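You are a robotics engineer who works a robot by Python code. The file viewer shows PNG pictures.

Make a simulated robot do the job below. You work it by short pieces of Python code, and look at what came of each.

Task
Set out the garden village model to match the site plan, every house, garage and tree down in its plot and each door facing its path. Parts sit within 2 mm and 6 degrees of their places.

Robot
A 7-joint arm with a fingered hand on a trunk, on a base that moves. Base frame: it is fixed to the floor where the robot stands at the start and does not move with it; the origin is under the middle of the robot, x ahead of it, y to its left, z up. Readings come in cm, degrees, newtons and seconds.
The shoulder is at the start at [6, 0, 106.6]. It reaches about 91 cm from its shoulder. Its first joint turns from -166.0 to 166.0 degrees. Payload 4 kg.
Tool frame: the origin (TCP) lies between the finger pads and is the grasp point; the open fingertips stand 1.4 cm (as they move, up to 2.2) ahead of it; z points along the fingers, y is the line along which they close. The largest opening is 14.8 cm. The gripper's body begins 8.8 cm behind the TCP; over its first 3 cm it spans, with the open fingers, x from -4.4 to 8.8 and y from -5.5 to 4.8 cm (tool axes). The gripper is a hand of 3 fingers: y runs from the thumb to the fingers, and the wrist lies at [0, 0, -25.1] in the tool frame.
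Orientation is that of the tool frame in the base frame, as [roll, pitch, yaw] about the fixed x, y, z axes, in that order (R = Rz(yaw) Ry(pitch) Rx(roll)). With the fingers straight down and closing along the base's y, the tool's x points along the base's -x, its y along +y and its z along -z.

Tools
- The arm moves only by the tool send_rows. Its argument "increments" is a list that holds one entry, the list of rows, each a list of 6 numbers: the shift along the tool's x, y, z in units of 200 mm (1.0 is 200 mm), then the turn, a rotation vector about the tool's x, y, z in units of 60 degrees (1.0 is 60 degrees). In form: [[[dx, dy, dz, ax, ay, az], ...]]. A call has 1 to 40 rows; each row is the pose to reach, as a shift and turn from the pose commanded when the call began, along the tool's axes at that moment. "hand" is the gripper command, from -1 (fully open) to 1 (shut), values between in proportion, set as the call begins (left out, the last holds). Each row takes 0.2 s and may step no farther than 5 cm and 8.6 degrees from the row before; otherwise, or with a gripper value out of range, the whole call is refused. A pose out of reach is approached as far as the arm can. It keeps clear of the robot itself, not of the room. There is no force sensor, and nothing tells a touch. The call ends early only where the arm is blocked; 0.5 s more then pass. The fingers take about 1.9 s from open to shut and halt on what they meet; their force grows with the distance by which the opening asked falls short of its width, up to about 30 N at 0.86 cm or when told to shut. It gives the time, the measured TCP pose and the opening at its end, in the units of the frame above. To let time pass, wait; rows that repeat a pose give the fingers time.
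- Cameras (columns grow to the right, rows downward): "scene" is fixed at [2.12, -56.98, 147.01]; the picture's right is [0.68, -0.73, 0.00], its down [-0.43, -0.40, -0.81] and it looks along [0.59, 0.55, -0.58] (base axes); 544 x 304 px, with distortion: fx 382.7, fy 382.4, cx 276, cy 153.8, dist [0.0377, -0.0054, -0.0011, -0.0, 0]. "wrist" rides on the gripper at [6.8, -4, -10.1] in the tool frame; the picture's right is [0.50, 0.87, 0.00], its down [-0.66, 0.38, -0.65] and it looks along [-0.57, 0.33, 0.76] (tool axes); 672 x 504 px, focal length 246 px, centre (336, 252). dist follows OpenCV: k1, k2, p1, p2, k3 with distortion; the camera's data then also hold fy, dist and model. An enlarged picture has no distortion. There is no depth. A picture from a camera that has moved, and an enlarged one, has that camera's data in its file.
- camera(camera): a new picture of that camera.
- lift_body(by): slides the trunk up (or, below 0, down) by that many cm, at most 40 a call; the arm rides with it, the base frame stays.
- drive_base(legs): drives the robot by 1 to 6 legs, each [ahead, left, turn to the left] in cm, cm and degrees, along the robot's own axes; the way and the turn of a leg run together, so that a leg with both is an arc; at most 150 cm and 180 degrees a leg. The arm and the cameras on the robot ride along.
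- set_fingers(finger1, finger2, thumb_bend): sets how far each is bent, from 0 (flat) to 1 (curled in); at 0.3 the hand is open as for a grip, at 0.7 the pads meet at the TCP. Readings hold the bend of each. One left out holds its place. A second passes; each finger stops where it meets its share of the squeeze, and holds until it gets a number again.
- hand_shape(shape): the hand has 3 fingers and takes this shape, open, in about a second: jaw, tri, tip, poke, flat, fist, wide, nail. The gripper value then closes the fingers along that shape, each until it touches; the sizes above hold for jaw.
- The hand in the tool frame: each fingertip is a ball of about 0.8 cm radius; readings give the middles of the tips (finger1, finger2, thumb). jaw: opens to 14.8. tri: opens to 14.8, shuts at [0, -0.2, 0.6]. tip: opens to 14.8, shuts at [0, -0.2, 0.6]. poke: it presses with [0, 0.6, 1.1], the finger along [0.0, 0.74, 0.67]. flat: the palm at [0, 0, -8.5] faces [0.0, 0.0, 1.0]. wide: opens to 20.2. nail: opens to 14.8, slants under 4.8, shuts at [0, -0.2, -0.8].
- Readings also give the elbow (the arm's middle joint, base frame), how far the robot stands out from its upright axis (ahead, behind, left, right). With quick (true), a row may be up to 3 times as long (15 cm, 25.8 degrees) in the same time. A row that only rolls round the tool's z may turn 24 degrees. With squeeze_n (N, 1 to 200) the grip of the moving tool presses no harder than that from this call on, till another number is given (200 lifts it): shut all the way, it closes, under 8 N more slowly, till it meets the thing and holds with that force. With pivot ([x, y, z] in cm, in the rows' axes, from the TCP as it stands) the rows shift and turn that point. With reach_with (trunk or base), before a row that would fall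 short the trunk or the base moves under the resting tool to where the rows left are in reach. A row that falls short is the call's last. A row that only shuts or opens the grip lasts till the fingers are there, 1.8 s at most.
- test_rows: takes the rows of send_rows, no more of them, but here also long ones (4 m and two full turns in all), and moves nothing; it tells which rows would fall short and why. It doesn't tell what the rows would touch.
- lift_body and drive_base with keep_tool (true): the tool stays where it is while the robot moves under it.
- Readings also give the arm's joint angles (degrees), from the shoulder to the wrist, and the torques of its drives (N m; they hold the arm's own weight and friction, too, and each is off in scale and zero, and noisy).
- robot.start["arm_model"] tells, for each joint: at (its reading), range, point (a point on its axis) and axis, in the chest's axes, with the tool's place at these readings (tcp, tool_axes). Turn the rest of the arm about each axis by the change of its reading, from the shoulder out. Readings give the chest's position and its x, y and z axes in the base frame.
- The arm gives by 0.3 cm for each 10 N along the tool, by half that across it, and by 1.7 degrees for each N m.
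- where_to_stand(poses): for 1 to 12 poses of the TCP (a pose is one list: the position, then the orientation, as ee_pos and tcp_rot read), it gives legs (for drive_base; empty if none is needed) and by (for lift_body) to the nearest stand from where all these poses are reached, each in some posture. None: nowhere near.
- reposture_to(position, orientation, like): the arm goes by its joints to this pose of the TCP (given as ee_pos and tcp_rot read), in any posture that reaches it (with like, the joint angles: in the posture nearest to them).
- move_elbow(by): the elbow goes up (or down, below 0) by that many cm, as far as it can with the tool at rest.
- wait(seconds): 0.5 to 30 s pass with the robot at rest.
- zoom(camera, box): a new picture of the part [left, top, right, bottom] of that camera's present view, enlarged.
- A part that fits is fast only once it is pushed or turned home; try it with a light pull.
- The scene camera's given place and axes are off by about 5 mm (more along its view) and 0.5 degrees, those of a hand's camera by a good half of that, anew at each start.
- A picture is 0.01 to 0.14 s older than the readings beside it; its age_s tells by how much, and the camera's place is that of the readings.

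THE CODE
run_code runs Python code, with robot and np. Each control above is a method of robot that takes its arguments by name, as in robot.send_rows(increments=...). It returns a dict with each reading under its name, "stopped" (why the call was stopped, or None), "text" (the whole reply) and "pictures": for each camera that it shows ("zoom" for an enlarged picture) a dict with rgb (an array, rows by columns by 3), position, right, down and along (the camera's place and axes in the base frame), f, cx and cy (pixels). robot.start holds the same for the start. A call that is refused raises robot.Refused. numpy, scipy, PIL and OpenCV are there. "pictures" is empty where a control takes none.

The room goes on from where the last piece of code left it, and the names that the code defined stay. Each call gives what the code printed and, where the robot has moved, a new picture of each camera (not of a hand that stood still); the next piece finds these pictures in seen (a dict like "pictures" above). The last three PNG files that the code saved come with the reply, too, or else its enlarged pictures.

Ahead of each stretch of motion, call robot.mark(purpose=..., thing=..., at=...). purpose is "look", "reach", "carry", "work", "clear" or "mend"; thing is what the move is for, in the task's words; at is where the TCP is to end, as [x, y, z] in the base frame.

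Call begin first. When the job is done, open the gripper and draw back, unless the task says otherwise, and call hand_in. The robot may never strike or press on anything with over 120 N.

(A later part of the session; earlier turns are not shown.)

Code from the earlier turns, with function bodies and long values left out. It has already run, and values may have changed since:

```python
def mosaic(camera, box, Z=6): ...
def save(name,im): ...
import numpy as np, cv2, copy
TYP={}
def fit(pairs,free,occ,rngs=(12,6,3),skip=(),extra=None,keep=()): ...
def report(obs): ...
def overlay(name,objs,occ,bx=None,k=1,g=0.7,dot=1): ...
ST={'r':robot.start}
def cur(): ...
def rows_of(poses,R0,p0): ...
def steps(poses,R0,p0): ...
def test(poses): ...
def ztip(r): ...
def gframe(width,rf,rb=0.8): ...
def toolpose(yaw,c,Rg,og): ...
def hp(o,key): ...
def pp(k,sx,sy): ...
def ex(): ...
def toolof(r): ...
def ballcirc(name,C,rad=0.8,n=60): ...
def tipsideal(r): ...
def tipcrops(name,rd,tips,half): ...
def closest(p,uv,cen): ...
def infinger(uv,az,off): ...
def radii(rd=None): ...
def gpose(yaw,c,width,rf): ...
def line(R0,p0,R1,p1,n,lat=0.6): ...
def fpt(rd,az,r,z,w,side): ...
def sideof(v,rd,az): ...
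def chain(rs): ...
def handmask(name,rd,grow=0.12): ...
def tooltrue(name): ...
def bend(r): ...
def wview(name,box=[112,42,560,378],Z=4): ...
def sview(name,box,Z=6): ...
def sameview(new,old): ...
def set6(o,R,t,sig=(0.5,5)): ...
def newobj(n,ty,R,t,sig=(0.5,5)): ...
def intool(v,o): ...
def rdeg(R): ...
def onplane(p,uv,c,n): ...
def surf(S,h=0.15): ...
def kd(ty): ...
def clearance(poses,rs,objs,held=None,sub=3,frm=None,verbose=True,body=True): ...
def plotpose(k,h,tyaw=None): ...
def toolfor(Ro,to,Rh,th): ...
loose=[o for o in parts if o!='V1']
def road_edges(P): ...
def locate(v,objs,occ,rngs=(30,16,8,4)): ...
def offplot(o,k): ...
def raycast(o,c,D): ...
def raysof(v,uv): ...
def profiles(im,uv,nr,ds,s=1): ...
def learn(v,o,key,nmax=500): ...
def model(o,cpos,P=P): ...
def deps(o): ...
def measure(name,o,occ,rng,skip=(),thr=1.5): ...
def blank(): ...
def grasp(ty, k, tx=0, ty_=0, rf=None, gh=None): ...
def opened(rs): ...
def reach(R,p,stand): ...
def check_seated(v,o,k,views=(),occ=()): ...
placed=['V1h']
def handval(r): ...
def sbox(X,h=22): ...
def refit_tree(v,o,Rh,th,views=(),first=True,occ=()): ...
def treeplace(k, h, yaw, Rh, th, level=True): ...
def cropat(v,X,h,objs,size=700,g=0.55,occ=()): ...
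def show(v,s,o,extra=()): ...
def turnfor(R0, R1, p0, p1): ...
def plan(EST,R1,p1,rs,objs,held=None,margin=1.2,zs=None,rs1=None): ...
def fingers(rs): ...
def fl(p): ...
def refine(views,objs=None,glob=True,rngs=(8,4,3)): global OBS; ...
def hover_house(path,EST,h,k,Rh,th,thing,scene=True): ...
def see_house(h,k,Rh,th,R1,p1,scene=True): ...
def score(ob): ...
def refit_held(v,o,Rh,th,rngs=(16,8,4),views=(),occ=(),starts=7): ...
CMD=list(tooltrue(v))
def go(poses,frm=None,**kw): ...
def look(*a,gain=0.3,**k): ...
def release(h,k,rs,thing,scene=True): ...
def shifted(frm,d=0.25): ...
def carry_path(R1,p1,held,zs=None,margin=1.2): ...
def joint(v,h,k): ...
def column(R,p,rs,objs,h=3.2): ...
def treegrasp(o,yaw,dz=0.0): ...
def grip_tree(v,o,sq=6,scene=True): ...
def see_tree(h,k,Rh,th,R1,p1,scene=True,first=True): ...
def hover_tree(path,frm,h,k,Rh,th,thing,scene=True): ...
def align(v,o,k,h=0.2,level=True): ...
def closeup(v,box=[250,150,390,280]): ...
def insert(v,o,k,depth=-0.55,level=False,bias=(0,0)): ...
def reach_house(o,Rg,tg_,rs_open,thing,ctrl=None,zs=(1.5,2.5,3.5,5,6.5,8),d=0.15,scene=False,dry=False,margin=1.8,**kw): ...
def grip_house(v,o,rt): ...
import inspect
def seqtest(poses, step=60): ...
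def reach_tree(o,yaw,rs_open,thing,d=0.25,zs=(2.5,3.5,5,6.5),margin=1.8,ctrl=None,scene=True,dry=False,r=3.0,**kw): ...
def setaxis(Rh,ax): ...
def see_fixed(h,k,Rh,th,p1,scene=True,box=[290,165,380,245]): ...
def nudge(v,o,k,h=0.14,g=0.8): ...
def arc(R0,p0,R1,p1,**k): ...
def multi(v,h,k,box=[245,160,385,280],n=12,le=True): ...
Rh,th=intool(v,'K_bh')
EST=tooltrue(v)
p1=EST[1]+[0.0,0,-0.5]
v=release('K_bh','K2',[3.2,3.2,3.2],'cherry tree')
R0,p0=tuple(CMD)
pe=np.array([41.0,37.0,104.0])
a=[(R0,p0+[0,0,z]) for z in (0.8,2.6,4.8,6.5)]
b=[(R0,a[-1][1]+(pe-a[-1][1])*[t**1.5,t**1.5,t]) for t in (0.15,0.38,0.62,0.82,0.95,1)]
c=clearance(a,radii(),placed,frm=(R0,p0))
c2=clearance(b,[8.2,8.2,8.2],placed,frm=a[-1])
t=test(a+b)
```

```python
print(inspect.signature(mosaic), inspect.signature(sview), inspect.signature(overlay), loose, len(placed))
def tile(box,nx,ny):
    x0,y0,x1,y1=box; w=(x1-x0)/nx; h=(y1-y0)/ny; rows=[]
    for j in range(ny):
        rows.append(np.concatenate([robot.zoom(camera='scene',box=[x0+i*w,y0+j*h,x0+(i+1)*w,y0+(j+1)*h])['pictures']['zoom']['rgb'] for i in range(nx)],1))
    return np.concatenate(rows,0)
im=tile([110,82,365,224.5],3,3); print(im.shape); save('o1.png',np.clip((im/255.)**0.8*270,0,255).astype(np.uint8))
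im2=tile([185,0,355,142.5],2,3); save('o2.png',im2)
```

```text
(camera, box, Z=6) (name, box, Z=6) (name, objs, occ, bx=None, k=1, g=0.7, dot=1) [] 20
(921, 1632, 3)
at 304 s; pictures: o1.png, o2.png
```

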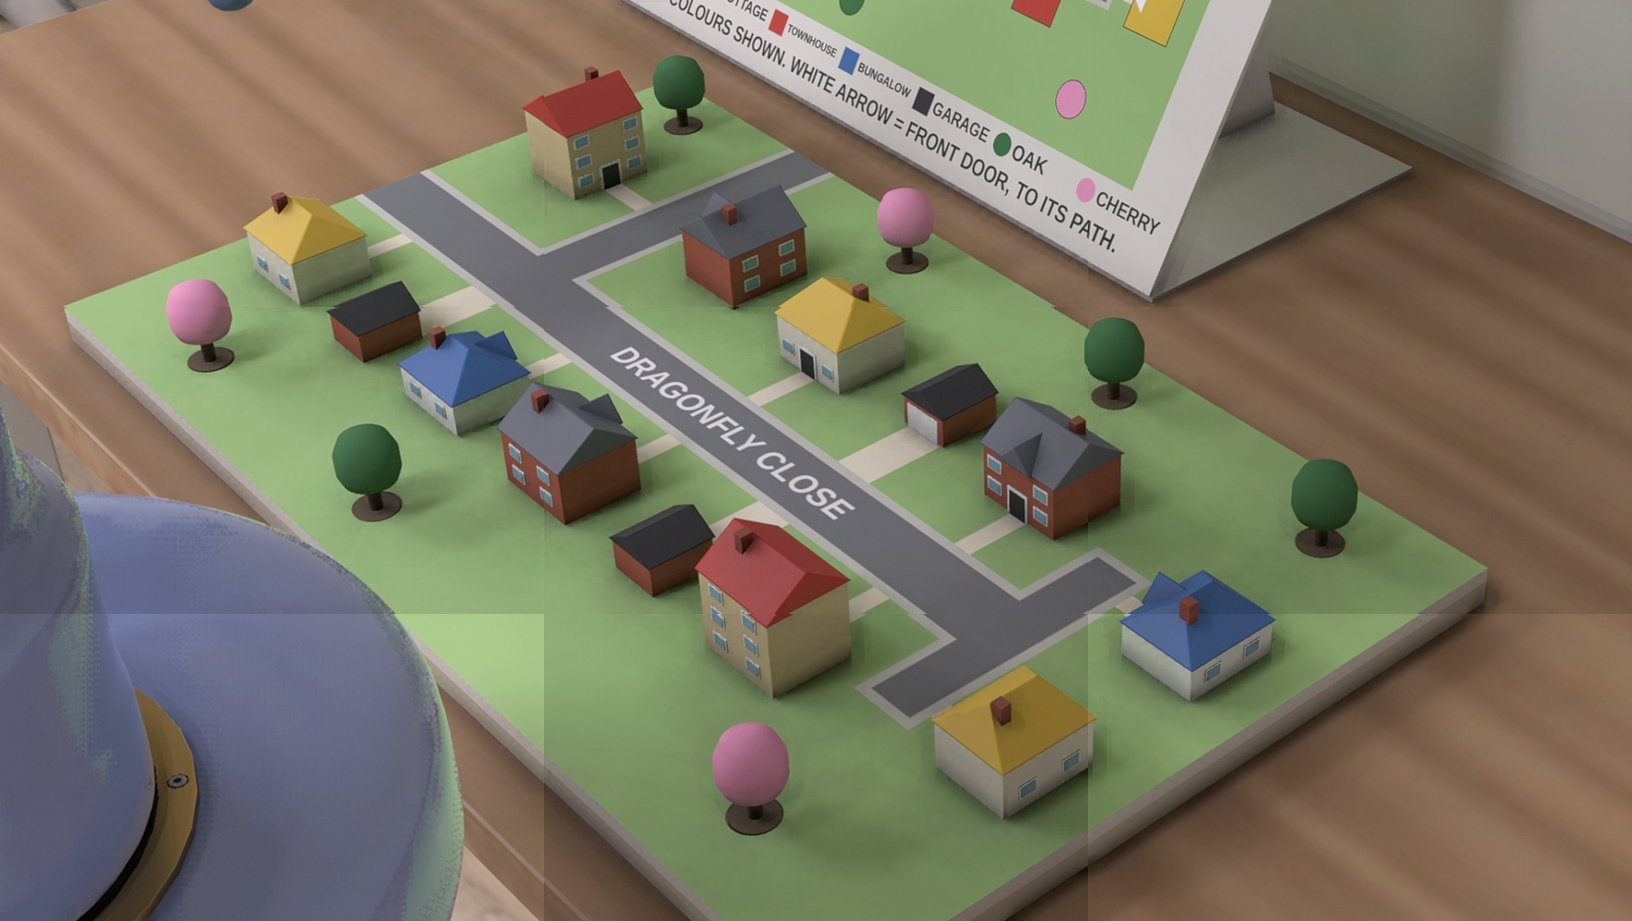

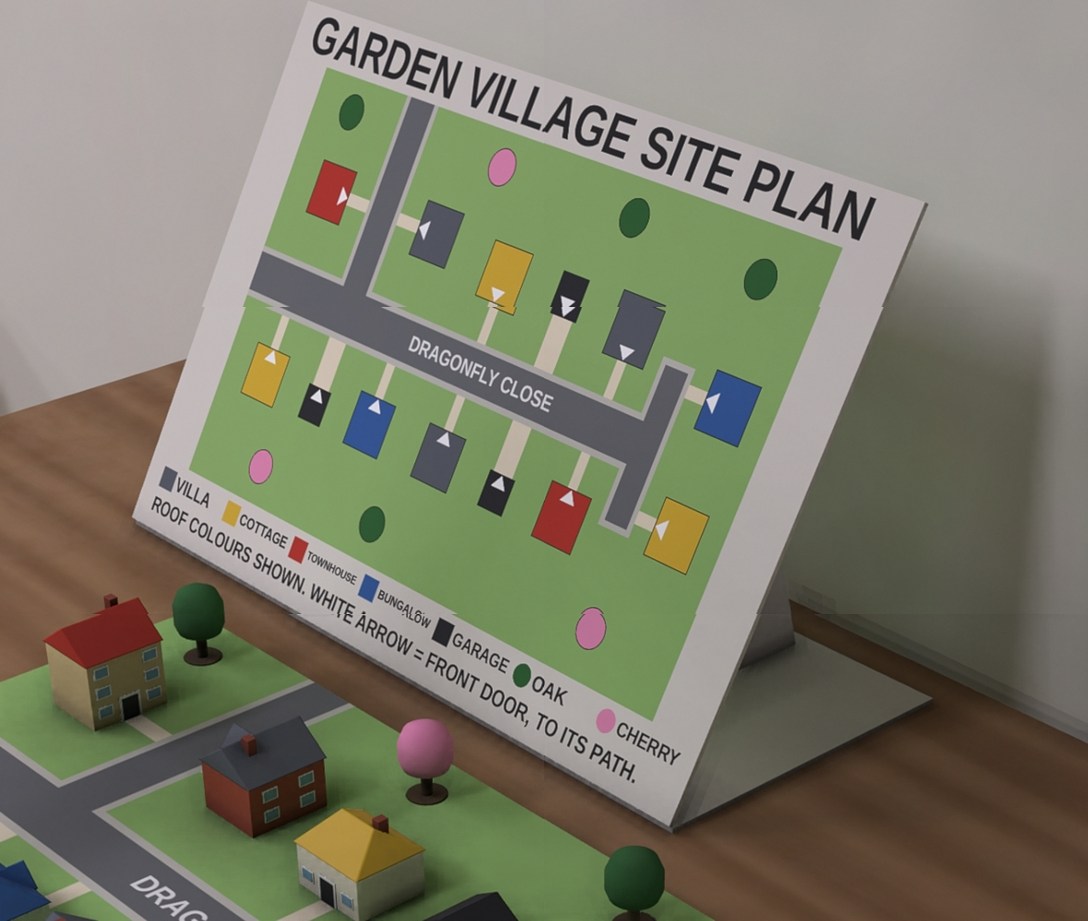

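```python
MAP={'V1h':'Vnear','O_bh':'O3','T1h':'Tfar','V2h':'VfarR','O_dh':'O1','G3h':'GnearL','C3h':'Cnear','G1h':'Gfar','V3h':'VfarL','O_ch':'O2','C2h':'Cfar','B2h':'Bnear','B1h':'Bend','K_ch':'K1','T2h':'Tnear','G2h':'GnearR','O_ah':'O4','C1h':'Cend','K_ah':'K3','K_bh':'K2'}
for h,k in MAP.items(): newobj(h,TYP[h],*plotpose(k,-0.57))
for h,k in MAP.items():
    s='F_'+h; sview(s,sbox(plotpose(k,2)[1])); handmask(s,ST['r'],0.0)
    ob=measure(s,h,placed,4,(4,5)); print(k,TYP[h],end=' '); report([ob])
```

```text
Vnear villa F_V1h V1h:135/174,0.9
O3 oak F_O_bh O_bh:88/90,0.7
Tfar town F_T1h T1h:146/150,0.3
VfarR villa F_V2h V2h:155/169,0.7
O1 oak F_O_dh O_dh:84/92,0.5
GnearL garage F_G3h G3h:163/174,0.7
Cnear cottage F_C3h C3h:163/177,0.6
Gfar garage F_G1h G1h:107/164,1.1
VfarL villa F_V3h V3h:146/157,0.3
O2 oak F_O_ch O_ch:85/92,0.8
Cfar cottage F_C2h C2h:158/172,0.3
Bnear bung F_B2h B2h:141/154,0.5
Bend bung F_B1h B1h:168/183,0.3
K1 cherry F_K_ch K_ch:85/95,0.6
Tnear town F_T2h T2h:103/182,1.4
GnearR garage F_G2h G2h:134/164,1.1
O4 oak F_O_ah O_ah:87/91,0.8
Cend cottage F_C1h C1h:137/190,1.3
K3 cherry F_K_ah K_ah:81/86,1.1
K2 cherry F_K_bh K_bh:84/94,0.7
at 304 s; pictures: 2791_zoom.png, 2793_zoom.png, 2795_zoom.png
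```

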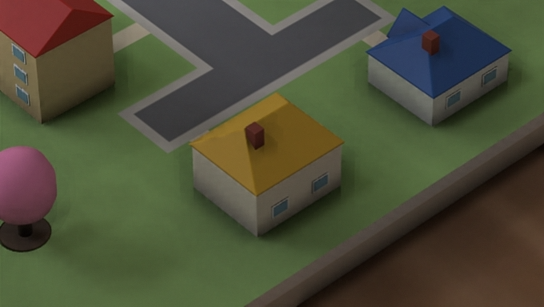

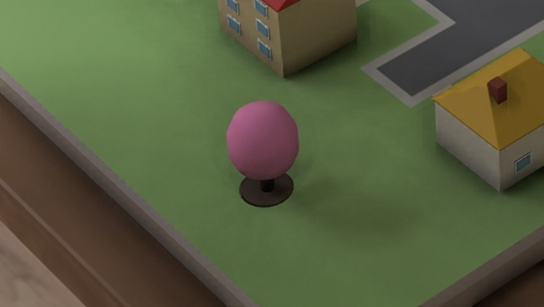

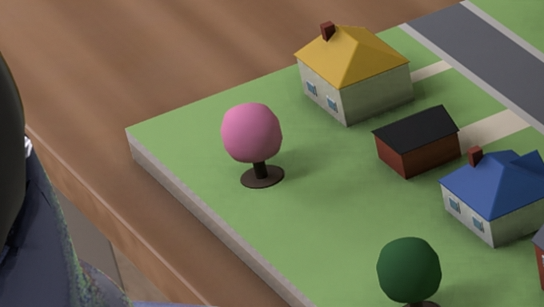

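```python
CMD[0],CMD[1]=cur(); v,_=look(gain=1)
for h in ('T2h','C1h','G1h','G2h','V1h'):
    k=MAP[h]; pairs=[('F_'+h,h)]+([(v,h)] if h in ('T2h','G2h','V1h') else [])
    oh,sd=fit(pairs,['o_'+h],placed,rngs=(6,4,3),skip=(4,5)); report(oh); print(k,offplot(h,k),sd['o_'+h])
show(v,('F_T2h',),'T2h')
```

```text
W160 rim:33/33,0.1 pl_road:43/47,0.1
view corr [-0.19  0.02  0.    0.08  0.06  0.01] sd [0.1  0.05 0.04 0.07 0.17 0.02]
true-cmd [-0.1  0.   0. ] [ 0.04 -0.03 -0.02]
F_T2h T2h:179/182,0.3
W160 T2h:127/145,0.3
Tnear (array([-0.05,  0.06, -0.56]), array([-0.01, -0.05, -0.15])) [0.01 0.02 0.01 0.12 0.15 0.12]
F_C1h C1h:184/190,0.2
Cend (array([ 0.14,  0.06, -0.68]), array([ 0.31, -0.3 , -0.06])) [0.11 0.11 0.13 0.24 0.34 0.33]
F_G1h G1h:148/167,0.2
Gfar (array([-0.05,  0.06, -0.56]), array([ 0.2 , -0.28, -0.53])) [0.21 0.22 0.2  0.54 0.58 0.52]
F_G2h G2h:150/162,0.2
W160 G2h:146/175,0.2
GnearR (array([ 0.05, -0.03, -0.56]), array([-0.14, -0.1 , -0.25])) [0.01 0.01 0.01 0.18 0.32 0.21]
F_V1h V1h:172/174,0.1
W160 V1h:164/174,0.4
Vnear (array([-0.07,  0.03, -0.57]), array([-0.24,  0.39, -0.22])) [0.01 0.01 0.01 0.1  0.14 0.16]
at 304 s; pictures: o1.png
```

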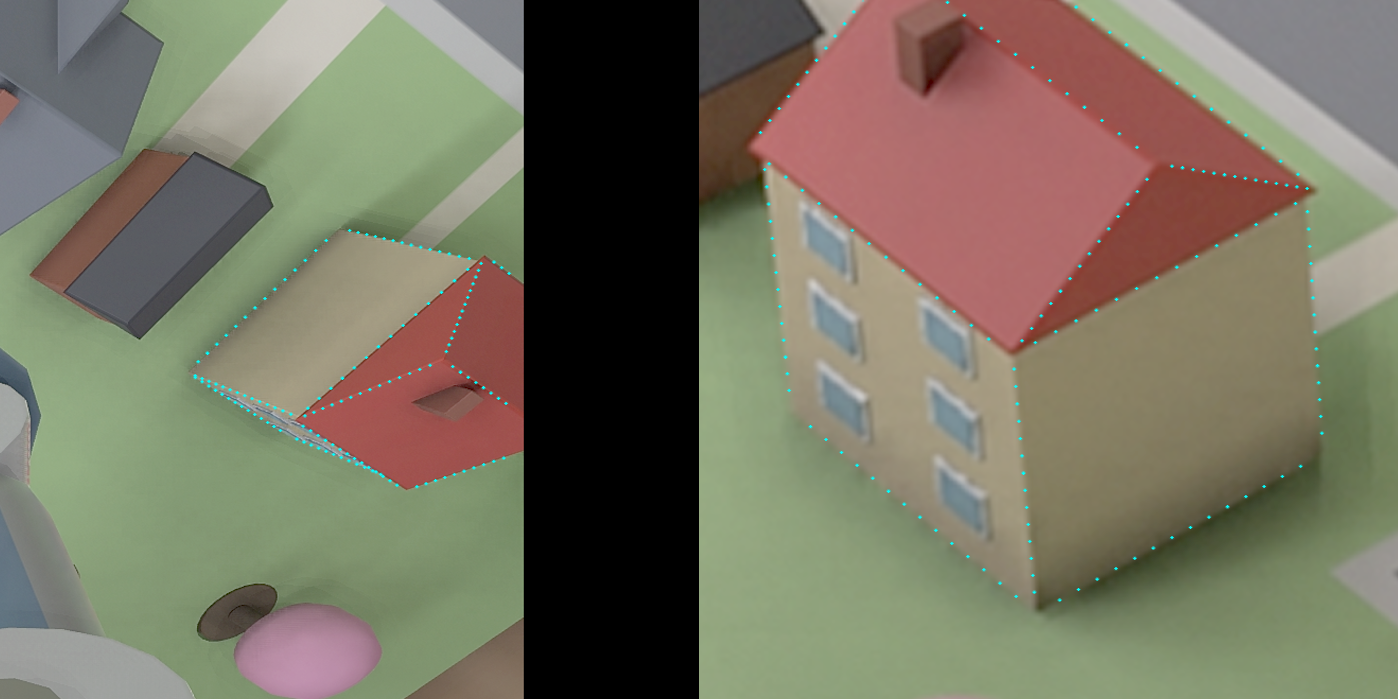

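Request:
hand_in()

```text
Handed in.
```

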